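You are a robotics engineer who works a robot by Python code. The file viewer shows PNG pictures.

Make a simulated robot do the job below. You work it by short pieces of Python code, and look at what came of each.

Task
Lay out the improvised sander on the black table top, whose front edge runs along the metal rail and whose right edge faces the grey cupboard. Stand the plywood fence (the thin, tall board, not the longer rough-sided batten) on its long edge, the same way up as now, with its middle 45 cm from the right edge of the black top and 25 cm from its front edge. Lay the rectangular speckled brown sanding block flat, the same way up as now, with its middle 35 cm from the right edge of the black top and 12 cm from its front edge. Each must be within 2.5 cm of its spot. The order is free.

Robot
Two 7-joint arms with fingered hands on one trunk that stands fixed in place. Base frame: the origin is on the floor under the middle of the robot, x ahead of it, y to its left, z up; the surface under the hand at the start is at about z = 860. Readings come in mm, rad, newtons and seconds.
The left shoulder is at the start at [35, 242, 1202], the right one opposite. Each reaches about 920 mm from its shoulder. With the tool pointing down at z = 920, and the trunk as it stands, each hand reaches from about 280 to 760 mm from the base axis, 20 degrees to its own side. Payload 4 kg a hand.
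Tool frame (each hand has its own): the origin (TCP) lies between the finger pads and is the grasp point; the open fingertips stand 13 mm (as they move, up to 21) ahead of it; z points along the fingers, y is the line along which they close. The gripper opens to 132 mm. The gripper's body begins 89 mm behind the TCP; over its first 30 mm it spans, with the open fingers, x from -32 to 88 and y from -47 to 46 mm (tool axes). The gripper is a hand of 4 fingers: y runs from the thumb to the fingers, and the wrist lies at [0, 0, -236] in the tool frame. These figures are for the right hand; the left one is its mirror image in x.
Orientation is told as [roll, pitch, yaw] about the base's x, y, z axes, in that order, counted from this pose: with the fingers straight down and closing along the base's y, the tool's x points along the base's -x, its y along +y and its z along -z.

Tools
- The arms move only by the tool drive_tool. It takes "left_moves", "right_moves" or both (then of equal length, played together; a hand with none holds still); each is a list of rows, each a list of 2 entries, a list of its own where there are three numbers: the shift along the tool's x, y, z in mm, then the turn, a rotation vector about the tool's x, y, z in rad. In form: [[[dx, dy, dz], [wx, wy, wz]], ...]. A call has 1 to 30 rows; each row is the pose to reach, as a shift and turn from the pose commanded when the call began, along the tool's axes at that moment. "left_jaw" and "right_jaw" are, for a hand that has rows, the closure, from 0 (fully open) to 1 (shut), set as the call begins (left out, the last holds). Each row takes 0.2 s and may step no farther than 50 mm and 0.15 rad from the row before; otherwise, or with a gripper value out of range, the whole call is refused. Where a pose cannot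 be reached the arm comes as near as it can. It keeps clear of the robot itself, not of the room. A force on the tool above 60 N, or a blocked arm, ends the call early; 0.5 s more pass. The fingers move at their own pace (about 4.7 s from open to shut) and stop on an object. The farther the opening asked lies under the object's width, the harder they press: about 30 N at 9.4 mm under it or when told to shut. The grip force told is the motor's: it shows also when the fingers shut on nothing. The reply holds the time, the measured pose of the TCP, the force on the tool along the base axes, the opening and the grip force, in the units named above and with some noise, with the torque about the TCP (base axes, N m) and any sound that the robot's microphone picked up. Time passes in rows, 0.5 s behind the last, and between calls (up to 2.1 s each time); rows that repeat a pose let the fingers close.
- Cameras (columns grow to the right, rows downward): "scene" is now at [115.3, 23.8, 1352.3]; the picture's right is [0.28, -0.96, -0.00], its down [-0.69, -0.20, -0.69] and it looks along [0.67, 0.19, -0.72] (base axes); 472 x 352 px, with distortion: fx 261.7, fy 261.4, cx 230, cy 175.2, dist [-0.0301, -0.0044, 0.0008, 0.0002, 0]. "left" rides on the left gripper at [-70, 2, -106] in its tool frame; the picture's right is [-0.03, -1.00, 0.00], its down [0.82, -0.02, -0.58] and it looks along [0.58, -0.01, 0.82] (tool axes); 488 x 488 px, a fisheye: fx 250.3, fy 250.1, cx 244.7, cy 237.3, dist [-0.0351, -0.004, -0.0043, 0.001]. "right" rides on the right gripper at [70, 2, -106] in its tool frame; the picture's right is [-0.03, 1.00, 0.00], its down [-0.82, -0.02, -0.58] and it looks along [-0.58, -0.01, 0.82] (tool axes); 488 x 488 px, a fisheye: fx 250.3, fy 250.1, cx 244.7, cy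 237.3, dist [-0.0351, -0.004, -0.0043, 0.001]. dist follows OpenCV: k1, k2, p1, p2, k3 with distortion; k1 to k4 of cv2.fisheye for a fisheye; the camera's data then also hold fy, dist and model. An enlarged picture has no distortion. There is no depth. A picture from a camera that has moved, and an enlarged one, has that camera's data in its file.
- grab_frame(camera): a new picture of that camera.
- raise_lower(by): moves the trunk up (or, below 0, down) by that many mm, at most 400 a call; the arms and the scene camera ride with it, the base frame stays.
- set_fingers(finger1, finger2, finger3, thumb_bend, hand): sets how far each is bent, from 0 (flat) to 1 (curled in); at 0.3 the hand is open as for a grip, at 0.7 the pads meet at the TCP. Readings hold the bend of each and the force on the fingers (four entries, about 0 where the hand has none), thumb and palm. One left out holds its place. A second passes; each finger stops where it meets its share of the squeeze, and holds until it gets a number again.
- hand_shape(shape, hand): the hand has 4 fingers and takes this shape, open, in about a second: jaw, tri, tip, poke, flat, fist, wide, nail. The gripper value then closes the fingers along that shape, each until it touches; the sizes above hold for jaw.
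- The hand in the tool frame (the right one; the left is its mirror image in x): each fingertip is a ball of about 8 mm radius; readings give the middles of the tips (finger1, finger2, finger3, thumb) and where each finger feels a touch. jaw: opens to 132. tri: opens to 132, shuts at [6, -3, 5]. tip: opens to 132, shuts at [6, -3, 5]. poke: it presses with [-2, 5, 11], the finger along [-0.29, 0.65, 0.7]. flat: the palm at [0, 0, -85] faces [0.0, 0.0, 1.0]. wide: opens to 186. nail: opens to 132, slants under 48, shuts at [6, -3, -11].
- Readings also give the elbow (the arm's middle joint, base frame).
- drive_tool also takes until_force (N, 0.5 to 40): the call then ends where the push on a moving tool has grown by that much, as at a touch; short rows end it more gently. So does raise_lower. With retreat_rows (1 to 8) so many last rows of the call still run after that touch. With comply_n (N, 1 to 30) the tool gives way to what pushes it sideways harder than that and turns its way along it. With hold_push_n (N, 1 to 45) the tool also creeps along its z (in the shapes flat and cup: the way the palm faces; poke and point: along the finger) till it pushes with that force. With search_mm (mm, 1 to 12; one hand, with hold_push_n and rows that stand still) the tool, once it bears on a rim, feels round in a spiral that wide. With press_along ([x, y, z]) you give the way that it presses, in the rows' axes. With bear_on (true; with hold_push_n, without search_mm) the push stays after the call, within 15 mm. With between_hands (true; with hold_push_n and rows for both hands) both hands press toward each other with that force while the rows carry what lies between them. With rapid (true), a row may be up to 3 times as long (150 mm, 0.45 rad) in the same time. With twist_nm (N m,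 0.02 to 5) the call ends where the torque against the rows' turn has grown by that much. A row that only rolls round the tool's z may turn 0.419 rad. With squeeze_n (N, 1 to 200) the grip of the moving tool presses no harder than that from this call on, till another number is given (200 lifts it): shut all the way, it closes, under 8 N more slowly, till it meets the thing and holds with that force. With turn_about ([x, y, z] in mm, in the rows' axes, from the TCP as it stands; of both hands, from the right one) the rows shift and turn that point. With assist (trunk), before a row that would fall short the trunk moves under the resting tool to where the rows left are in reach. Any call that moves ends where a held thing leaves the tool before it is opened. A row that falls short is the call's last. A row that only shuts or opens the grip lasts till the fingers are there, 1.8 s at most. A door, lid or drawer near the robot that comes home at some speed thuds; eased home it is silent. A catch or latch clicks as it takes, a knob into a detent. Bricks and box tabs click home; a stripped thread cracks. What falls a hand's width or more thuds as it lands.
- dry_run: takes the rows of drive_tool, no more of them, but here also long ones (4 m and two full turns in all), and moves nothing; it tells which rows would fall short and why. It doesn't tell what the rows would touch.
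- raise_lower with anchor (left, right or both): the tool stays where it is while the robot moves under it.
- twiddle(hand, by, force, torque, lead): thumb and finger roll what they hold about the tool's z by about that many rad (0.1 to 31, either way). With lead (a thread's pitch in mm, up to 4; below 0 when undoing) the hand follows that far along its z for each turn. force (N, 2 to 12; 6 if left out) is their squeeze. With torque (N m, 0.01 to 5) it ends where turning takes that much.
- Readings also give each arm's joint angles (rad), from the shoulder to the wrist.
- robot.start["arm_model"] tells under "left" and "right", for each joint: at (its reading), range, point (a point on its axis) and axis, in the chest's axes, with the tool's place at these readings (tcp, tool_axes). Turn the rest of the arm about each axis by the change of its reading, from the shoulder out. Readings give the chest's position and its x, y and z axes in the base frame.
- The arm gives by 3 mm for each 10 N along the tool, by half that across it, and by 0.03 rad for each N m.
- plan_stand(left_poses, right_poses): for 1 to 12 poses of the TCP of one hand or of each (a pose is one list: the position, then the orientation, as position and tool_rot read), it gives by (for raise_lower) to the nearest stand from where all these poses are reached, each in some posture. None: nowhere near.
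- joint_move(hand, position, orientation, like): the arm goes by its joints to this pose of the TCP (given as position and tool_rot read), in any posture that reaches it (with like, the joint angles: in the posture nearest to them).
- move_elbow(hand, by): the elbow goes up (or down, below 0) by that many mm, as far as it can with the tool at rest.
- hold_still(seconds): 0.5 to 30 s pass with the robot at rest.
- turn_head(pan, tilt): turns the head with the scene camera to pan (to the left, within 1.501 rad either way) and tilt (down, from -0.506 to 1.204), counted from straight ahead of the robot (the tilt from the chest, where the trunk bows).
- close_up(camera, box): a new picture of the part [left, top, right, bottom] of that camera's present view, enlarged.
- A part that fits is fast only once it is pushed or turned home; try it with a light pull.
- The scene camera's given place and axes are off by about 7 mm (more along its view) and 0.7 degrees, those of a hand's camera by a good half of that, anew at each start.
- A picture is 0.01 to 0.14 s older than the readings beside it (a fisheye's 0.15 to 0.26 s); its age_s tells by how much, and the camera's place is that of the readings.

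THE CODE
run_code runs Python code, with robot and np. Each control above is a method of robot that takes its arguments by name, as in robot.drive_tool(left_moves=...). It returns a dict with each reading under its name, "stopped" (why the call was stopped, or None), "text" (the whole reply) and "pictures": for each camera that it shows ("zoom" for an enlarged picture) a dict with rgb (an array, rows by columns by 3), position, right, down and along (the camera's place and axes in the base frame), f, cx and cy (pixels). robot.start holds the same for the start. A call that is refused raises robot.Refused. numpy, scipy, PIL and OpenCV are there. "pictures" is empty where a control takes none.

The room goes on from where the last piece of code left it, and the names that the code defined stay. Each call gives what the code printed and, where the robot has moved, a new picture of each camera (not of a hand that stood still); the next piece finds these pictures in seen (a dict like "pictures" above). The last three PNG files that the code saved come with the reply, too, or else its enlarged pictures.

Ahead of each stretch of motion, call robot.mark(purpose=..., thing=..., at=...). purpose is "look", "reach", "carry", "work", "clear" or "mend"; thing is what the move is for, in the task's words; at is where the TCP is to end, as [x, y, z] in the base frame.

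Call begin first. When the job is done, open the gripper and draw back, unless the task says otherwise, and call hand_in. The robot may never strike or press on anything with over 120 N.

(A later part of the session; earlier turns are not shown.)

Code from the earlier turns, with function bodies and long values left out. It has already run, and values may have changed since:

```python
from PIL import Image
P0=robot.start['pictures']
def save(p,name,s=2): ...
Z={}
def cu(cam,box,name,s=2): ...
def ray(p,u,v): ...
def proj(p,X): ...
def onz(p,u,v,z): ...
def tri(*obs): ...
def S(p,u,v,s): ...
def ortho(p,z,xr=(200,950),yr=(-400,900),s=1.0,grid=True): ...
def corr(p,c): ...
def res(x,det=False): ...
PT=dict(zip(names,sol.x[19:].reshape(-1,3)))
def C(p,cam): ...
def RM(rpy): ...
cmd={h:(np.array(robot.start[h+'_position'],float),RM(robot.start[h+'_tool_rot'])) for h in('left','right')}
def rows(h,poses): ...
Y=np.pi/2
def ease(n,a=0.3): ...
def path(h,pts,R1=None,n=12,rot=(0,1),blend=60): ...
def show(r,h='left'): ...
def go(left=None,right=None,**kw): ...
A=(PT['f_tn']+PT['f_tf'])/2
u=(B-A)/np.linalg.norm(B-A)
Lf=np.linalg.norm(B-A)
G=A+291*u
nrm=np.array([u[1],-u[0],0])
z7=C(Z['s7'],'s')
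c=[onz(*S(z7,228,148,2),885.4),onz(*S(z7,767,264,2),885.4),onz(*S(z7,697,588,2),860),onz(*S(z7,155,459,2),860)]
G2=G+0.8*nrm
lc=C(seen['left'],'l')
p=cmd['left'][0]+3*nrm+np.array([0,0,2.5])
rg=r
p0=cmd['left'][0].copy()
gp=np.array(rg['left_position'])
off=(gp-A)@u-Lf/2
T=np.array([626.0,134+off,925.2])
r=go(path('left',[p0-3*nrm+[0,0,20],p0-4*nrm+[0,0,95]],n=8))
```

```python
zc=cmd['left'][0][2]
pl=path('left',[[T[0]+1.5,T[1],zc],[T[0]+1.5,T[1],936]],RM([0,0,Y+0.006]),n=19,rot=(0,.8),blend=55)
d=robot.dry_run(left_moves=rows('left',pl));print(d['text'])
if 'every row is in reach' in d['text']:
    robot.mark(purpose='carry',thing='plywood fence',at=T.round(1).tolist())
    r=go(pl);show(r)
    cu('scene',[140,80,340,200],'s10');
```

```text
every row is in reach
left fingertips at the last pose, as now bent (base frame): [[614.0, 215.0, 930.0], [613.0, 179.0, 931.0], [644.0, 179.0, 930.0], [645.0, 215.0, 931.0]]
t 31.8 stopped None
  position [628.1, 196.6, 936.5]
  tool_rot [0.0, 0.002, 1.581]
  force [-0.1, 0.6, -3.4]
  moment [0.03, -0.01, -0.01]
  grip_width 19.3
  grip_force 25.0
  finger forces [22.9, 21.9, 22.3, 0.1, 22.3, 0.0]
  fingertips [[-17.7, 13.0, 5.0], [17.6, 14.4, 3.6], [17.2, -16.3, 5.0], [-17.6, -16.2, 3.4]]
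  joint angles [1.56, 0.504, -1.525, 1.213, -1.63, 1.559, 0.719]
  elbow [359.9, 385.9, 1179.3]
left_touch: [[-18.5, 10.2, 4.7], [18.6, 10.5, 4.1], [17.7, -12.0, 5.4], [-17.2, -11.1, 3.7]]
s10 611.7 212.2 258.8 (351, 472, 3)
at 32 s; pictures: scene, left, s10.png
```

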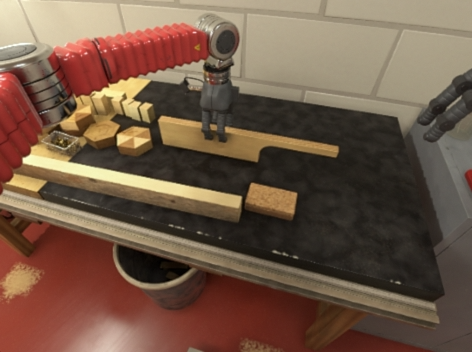

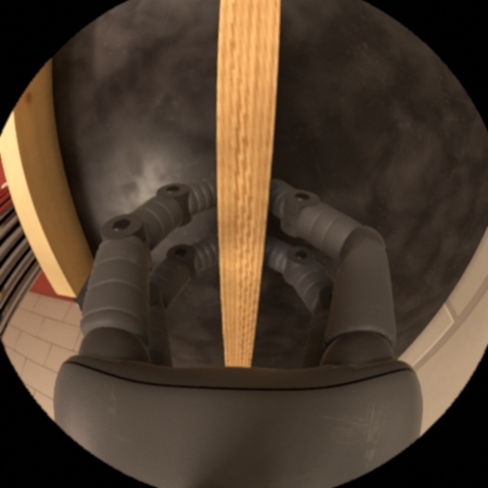

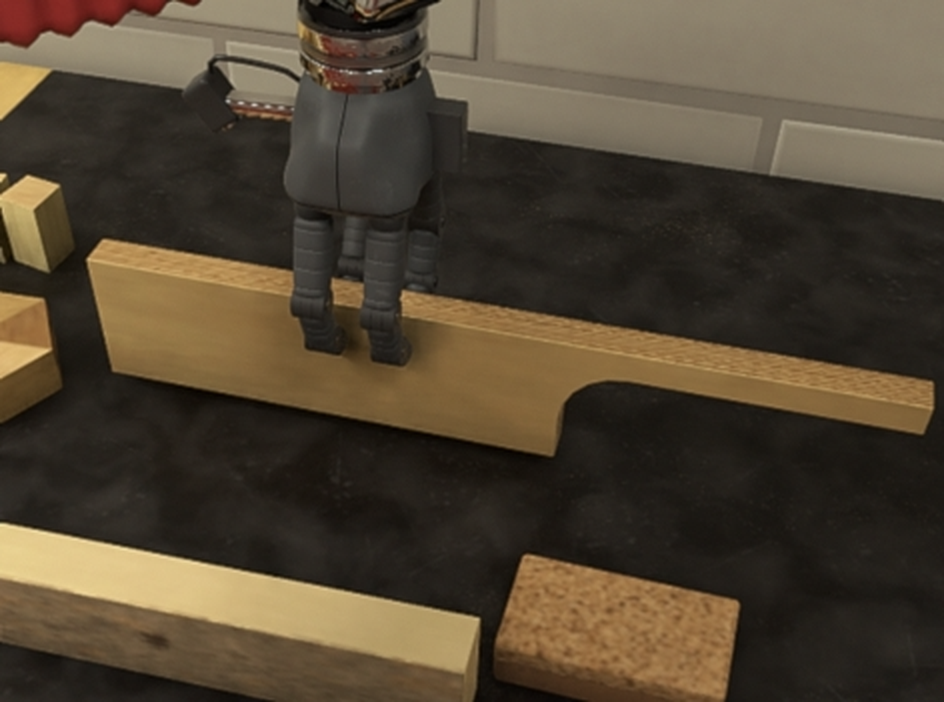

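```python
z=C(Z['s10'],'s');dz=11.3
tp=[onz(*S(z,*uv,2),940.6+dz) for uv in[(87,260),(103,239),(933,381),(933,407)]]
bt=[onz(*S(z,*uv,2),860+dz) for uv in[(112,371),(554,456)]]
print(np.round(tp,1),np.mean(tp,0),np.round(bt,1))
if np.linalg.norm(np.mean(tp,0)[:2]-[626.5,134])<9 and abs(bt[0][0]-tp[0][0])<5:
    robot.mark(purpose='carry',thing='plywood fence',at=T.round(1).tolist())
    p,Rc=cmd['left']
    r=go([(np.array([p[0],p[1],zz]),Rc) for zz in (932,929,926,924,922,920)],until_force=5);show(r)
```

```text
[[613.5 363.6 951.9]
 [634.7 364.1 951.9]
 [636.5 -92.9 951.9]
 [616.2 -92.9 951.9]] [625.24161162 135.4876599  951.9       ] [[613.1 364.4 871.3]
 [614.3  90.5 871.3]]
t 33.5 stopped stopped in row 6 (left hand): the force on the tool changed by as much as was asked; the commanded pose now lies on the row's line, as far along as the tool got
  position [627.4, 197.3, 923.9]
  tool_rot [0.0, 0.002, 1.581]
  force [-0.9, 0.3, -2.7]
  moment [0.06, -0.01, -0.03]
  grip_width 18.9
  grip_force 24.7
  finger forces [22.8, 21.9, 22.3, 0.1, 22.2, 0.0]
  fingertips [[-17.7, 13.0, 5.0], [17.6, 14.4, 3.6], [17.2, -16.3, 5.0], [-17.6, -16.2, 3.4]]
  joint angles [1.545, 0.503, -1.531, 1.211, -1.639, 1.543, 0.719]
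  elbow [358.4, 387.5, 1176.7]
left_touch: [[-18.0, 9.6, 5.5], [17.5, 9.7, 4.0], [17.9, -12.6, 4.3], [-17.5, -11.6, 3.6]]
at 33 s; pictures: scene, left
```

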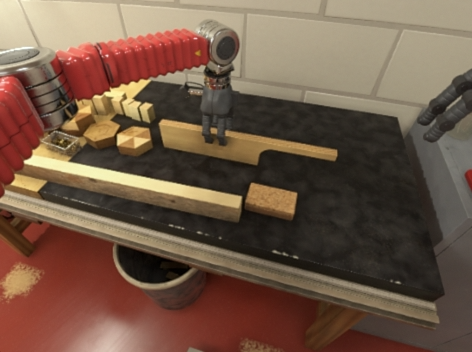

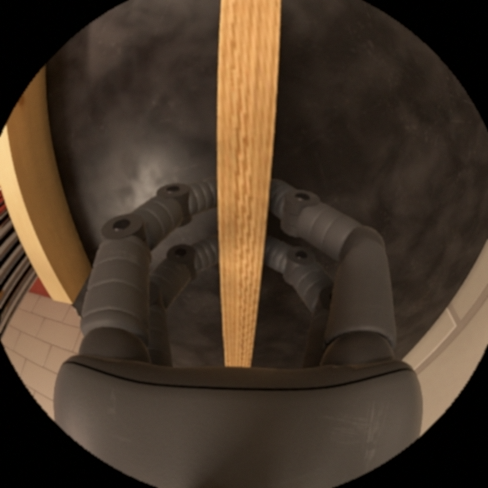

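```python
robot.mark(purpose='clear',thing='plywood fence',at=[540,300,1110])
r=go([cmd['left']],left_jaw=0.56);show(r)
if r['left_grip_width']>48 and max(r['left_finger forces'])<1:
    p=cmd['left'][0]
    r=go(path('left',[[p[0],p[1],1030],[540,300,1110]],n=11,blend=45),left_jaw=0.2);show(r)
    cu('scene',[140,90,350,230],'s11',3);
```

```text
t 35.0 stopped None
  position [628.8, 196.4, 924.7]
  tool_rot [-0.001, 0.002, 1.581]
  force [0.0, 0.0, 0.4]
  moment [-0.03, -0.02, 0.05]
  grip_width 57.3
  grip_force 0.0
  finger forces [0.0, 0.1, 0.0, 0.1, 0.0, 0.1]
  fingertips [[-17.8, 36.2, 4.9], [18.8, 35.1, 5.5], [18.4, -36.0, 5.0], [-17.7, -37.4, 6.0]]
  joint angles [1.543, 0.501, -1.531, 1.206, -1.639, 1.541, 0.716]
  elbow [357.2, 384.6, 1171.8]
t 38.4 stopped None
  position [539.4, 300.1, 1110.0]
  tool_rot [-0.001, 0.002, 1.581]
  force [0.5, 0.0, 0.8]
  moment [0.04, 0.0, 0.02]
  grip_width 104.2
  grip_force 0.1
  finger forces [0.1, 0.0, 0.0, 0.0, 0.0, 0.0]
  fingertips [[-18.4, 61.4, 6.1], [18.0, 59.4, 4.8], [18.1, -61.6, 5.3], [-18.5, -60.1, 5.0]]
  joint angles [1.859, 0.848, -1.485, 1.548, -1.419, 1.827, 0.737]
  elbow [286.4, 485.5, 1260.0]
s11 582.7 201.9 209.9 (351, 472, 3)
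at 38 s; pictures: scene, left, s11.png
```

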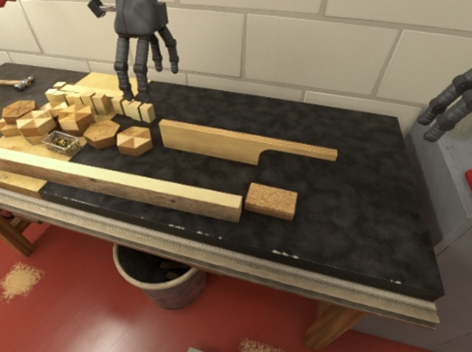

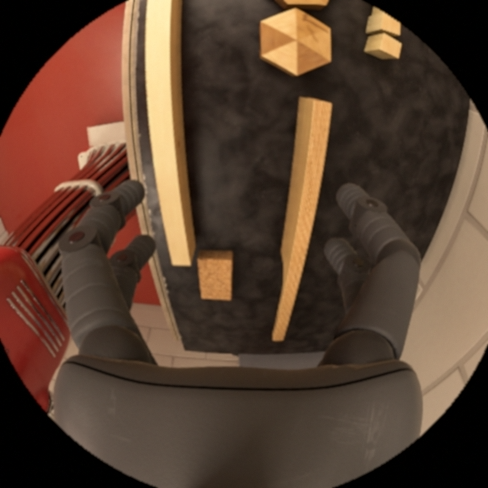

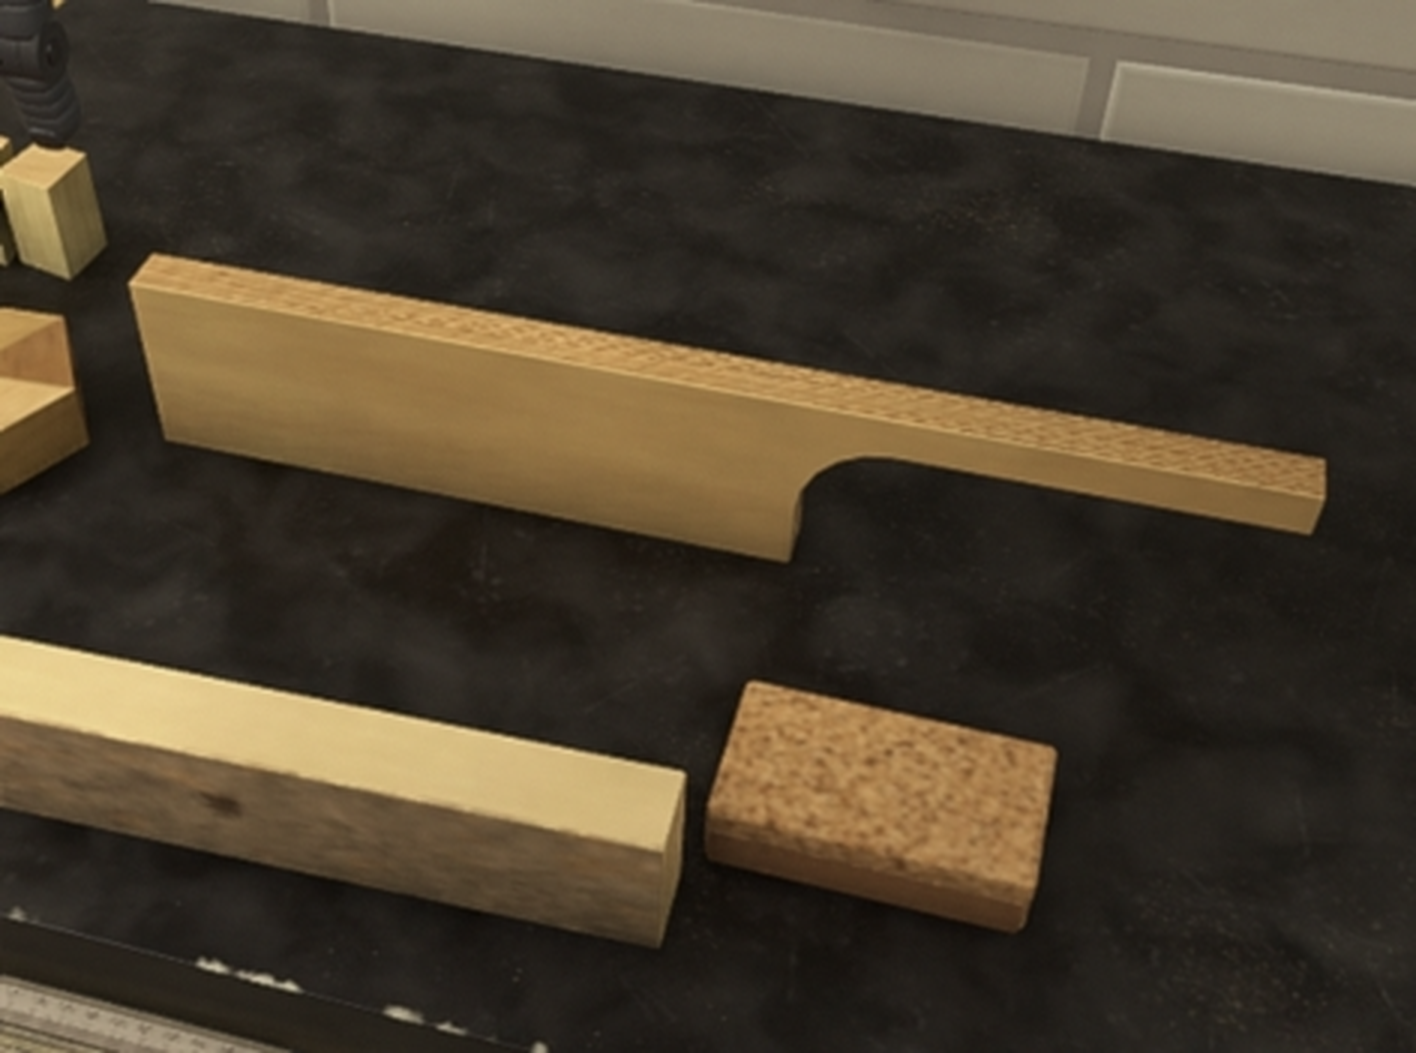

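```python
z=C(Z['s11'],'s')
f=np.mean([onz(*S(z,*uv,3),940.6) for uv in[(129,285),(153,254),(1326,459),(1326,496)]],0)
b=np.mean([onz(*S(z,748,680,3),885.4),onz(*S(z,1058,747,3),885.4),onz(*S(z,1020,933,3),860),onz(*S(z,705,858,3),860)],0)
for n,m in(('fence',f),('block',b)): print(n,'from right',round(m[1]-PT['FR'][1],1),'from front',round(m[0]-PT['FR'][0],1))
print('batten corner',onz(*S(z,660,947,3),860).round(1),PT['bat_bn'].round(1))
a=np.asarray(P0['scene']['rgb'])[50:240,0:260];c=np.asarray(robot.grab_frame(camera='scene')['pictures']['scene']['rgb'])[50:240,0:260]
Image.fromarray(np.hstack([a,c]).astype(np.uint8)).resize((1560,570),Image.LANCZOS).save('cmp.png')
```

```text
fence from right 451.2 from front 248.9
block from right 350.3 from front 117.6
batten corner [424.5  94.4 860. ] [424.   94.3 860. ]
at 38 s; pictures: cmp.png
```

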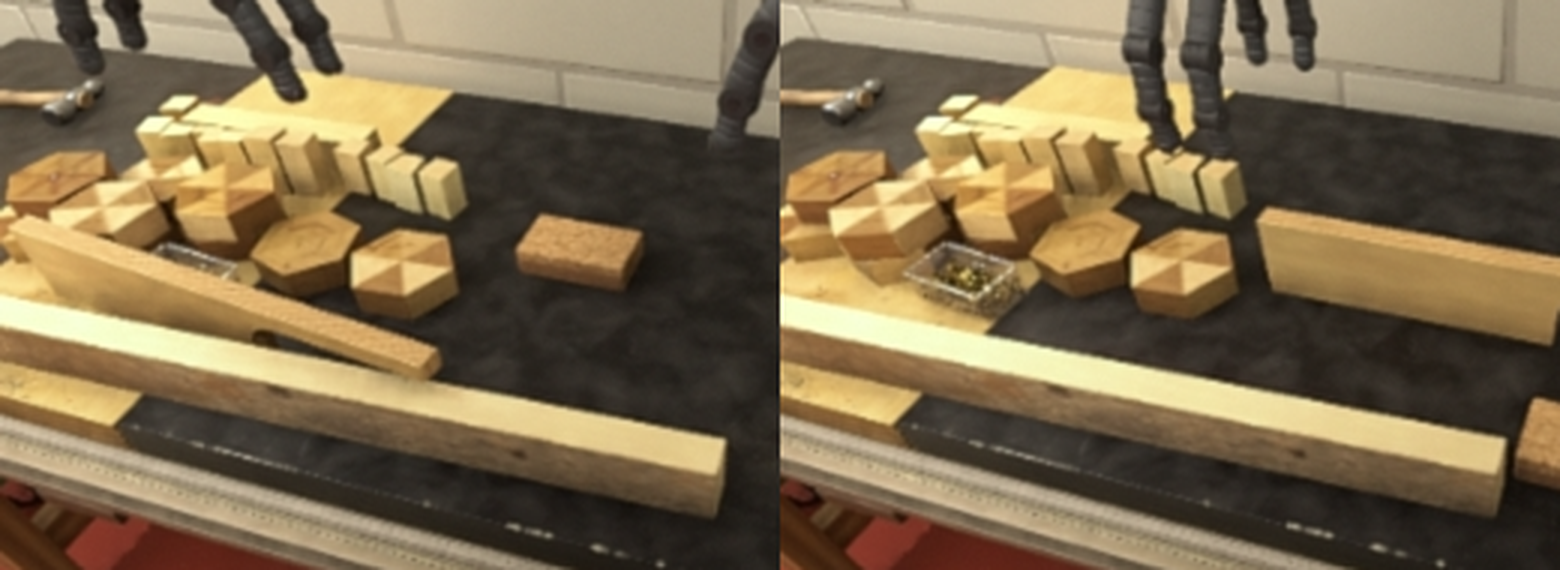

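Request:
hand_in()

```text
Handed in.
```

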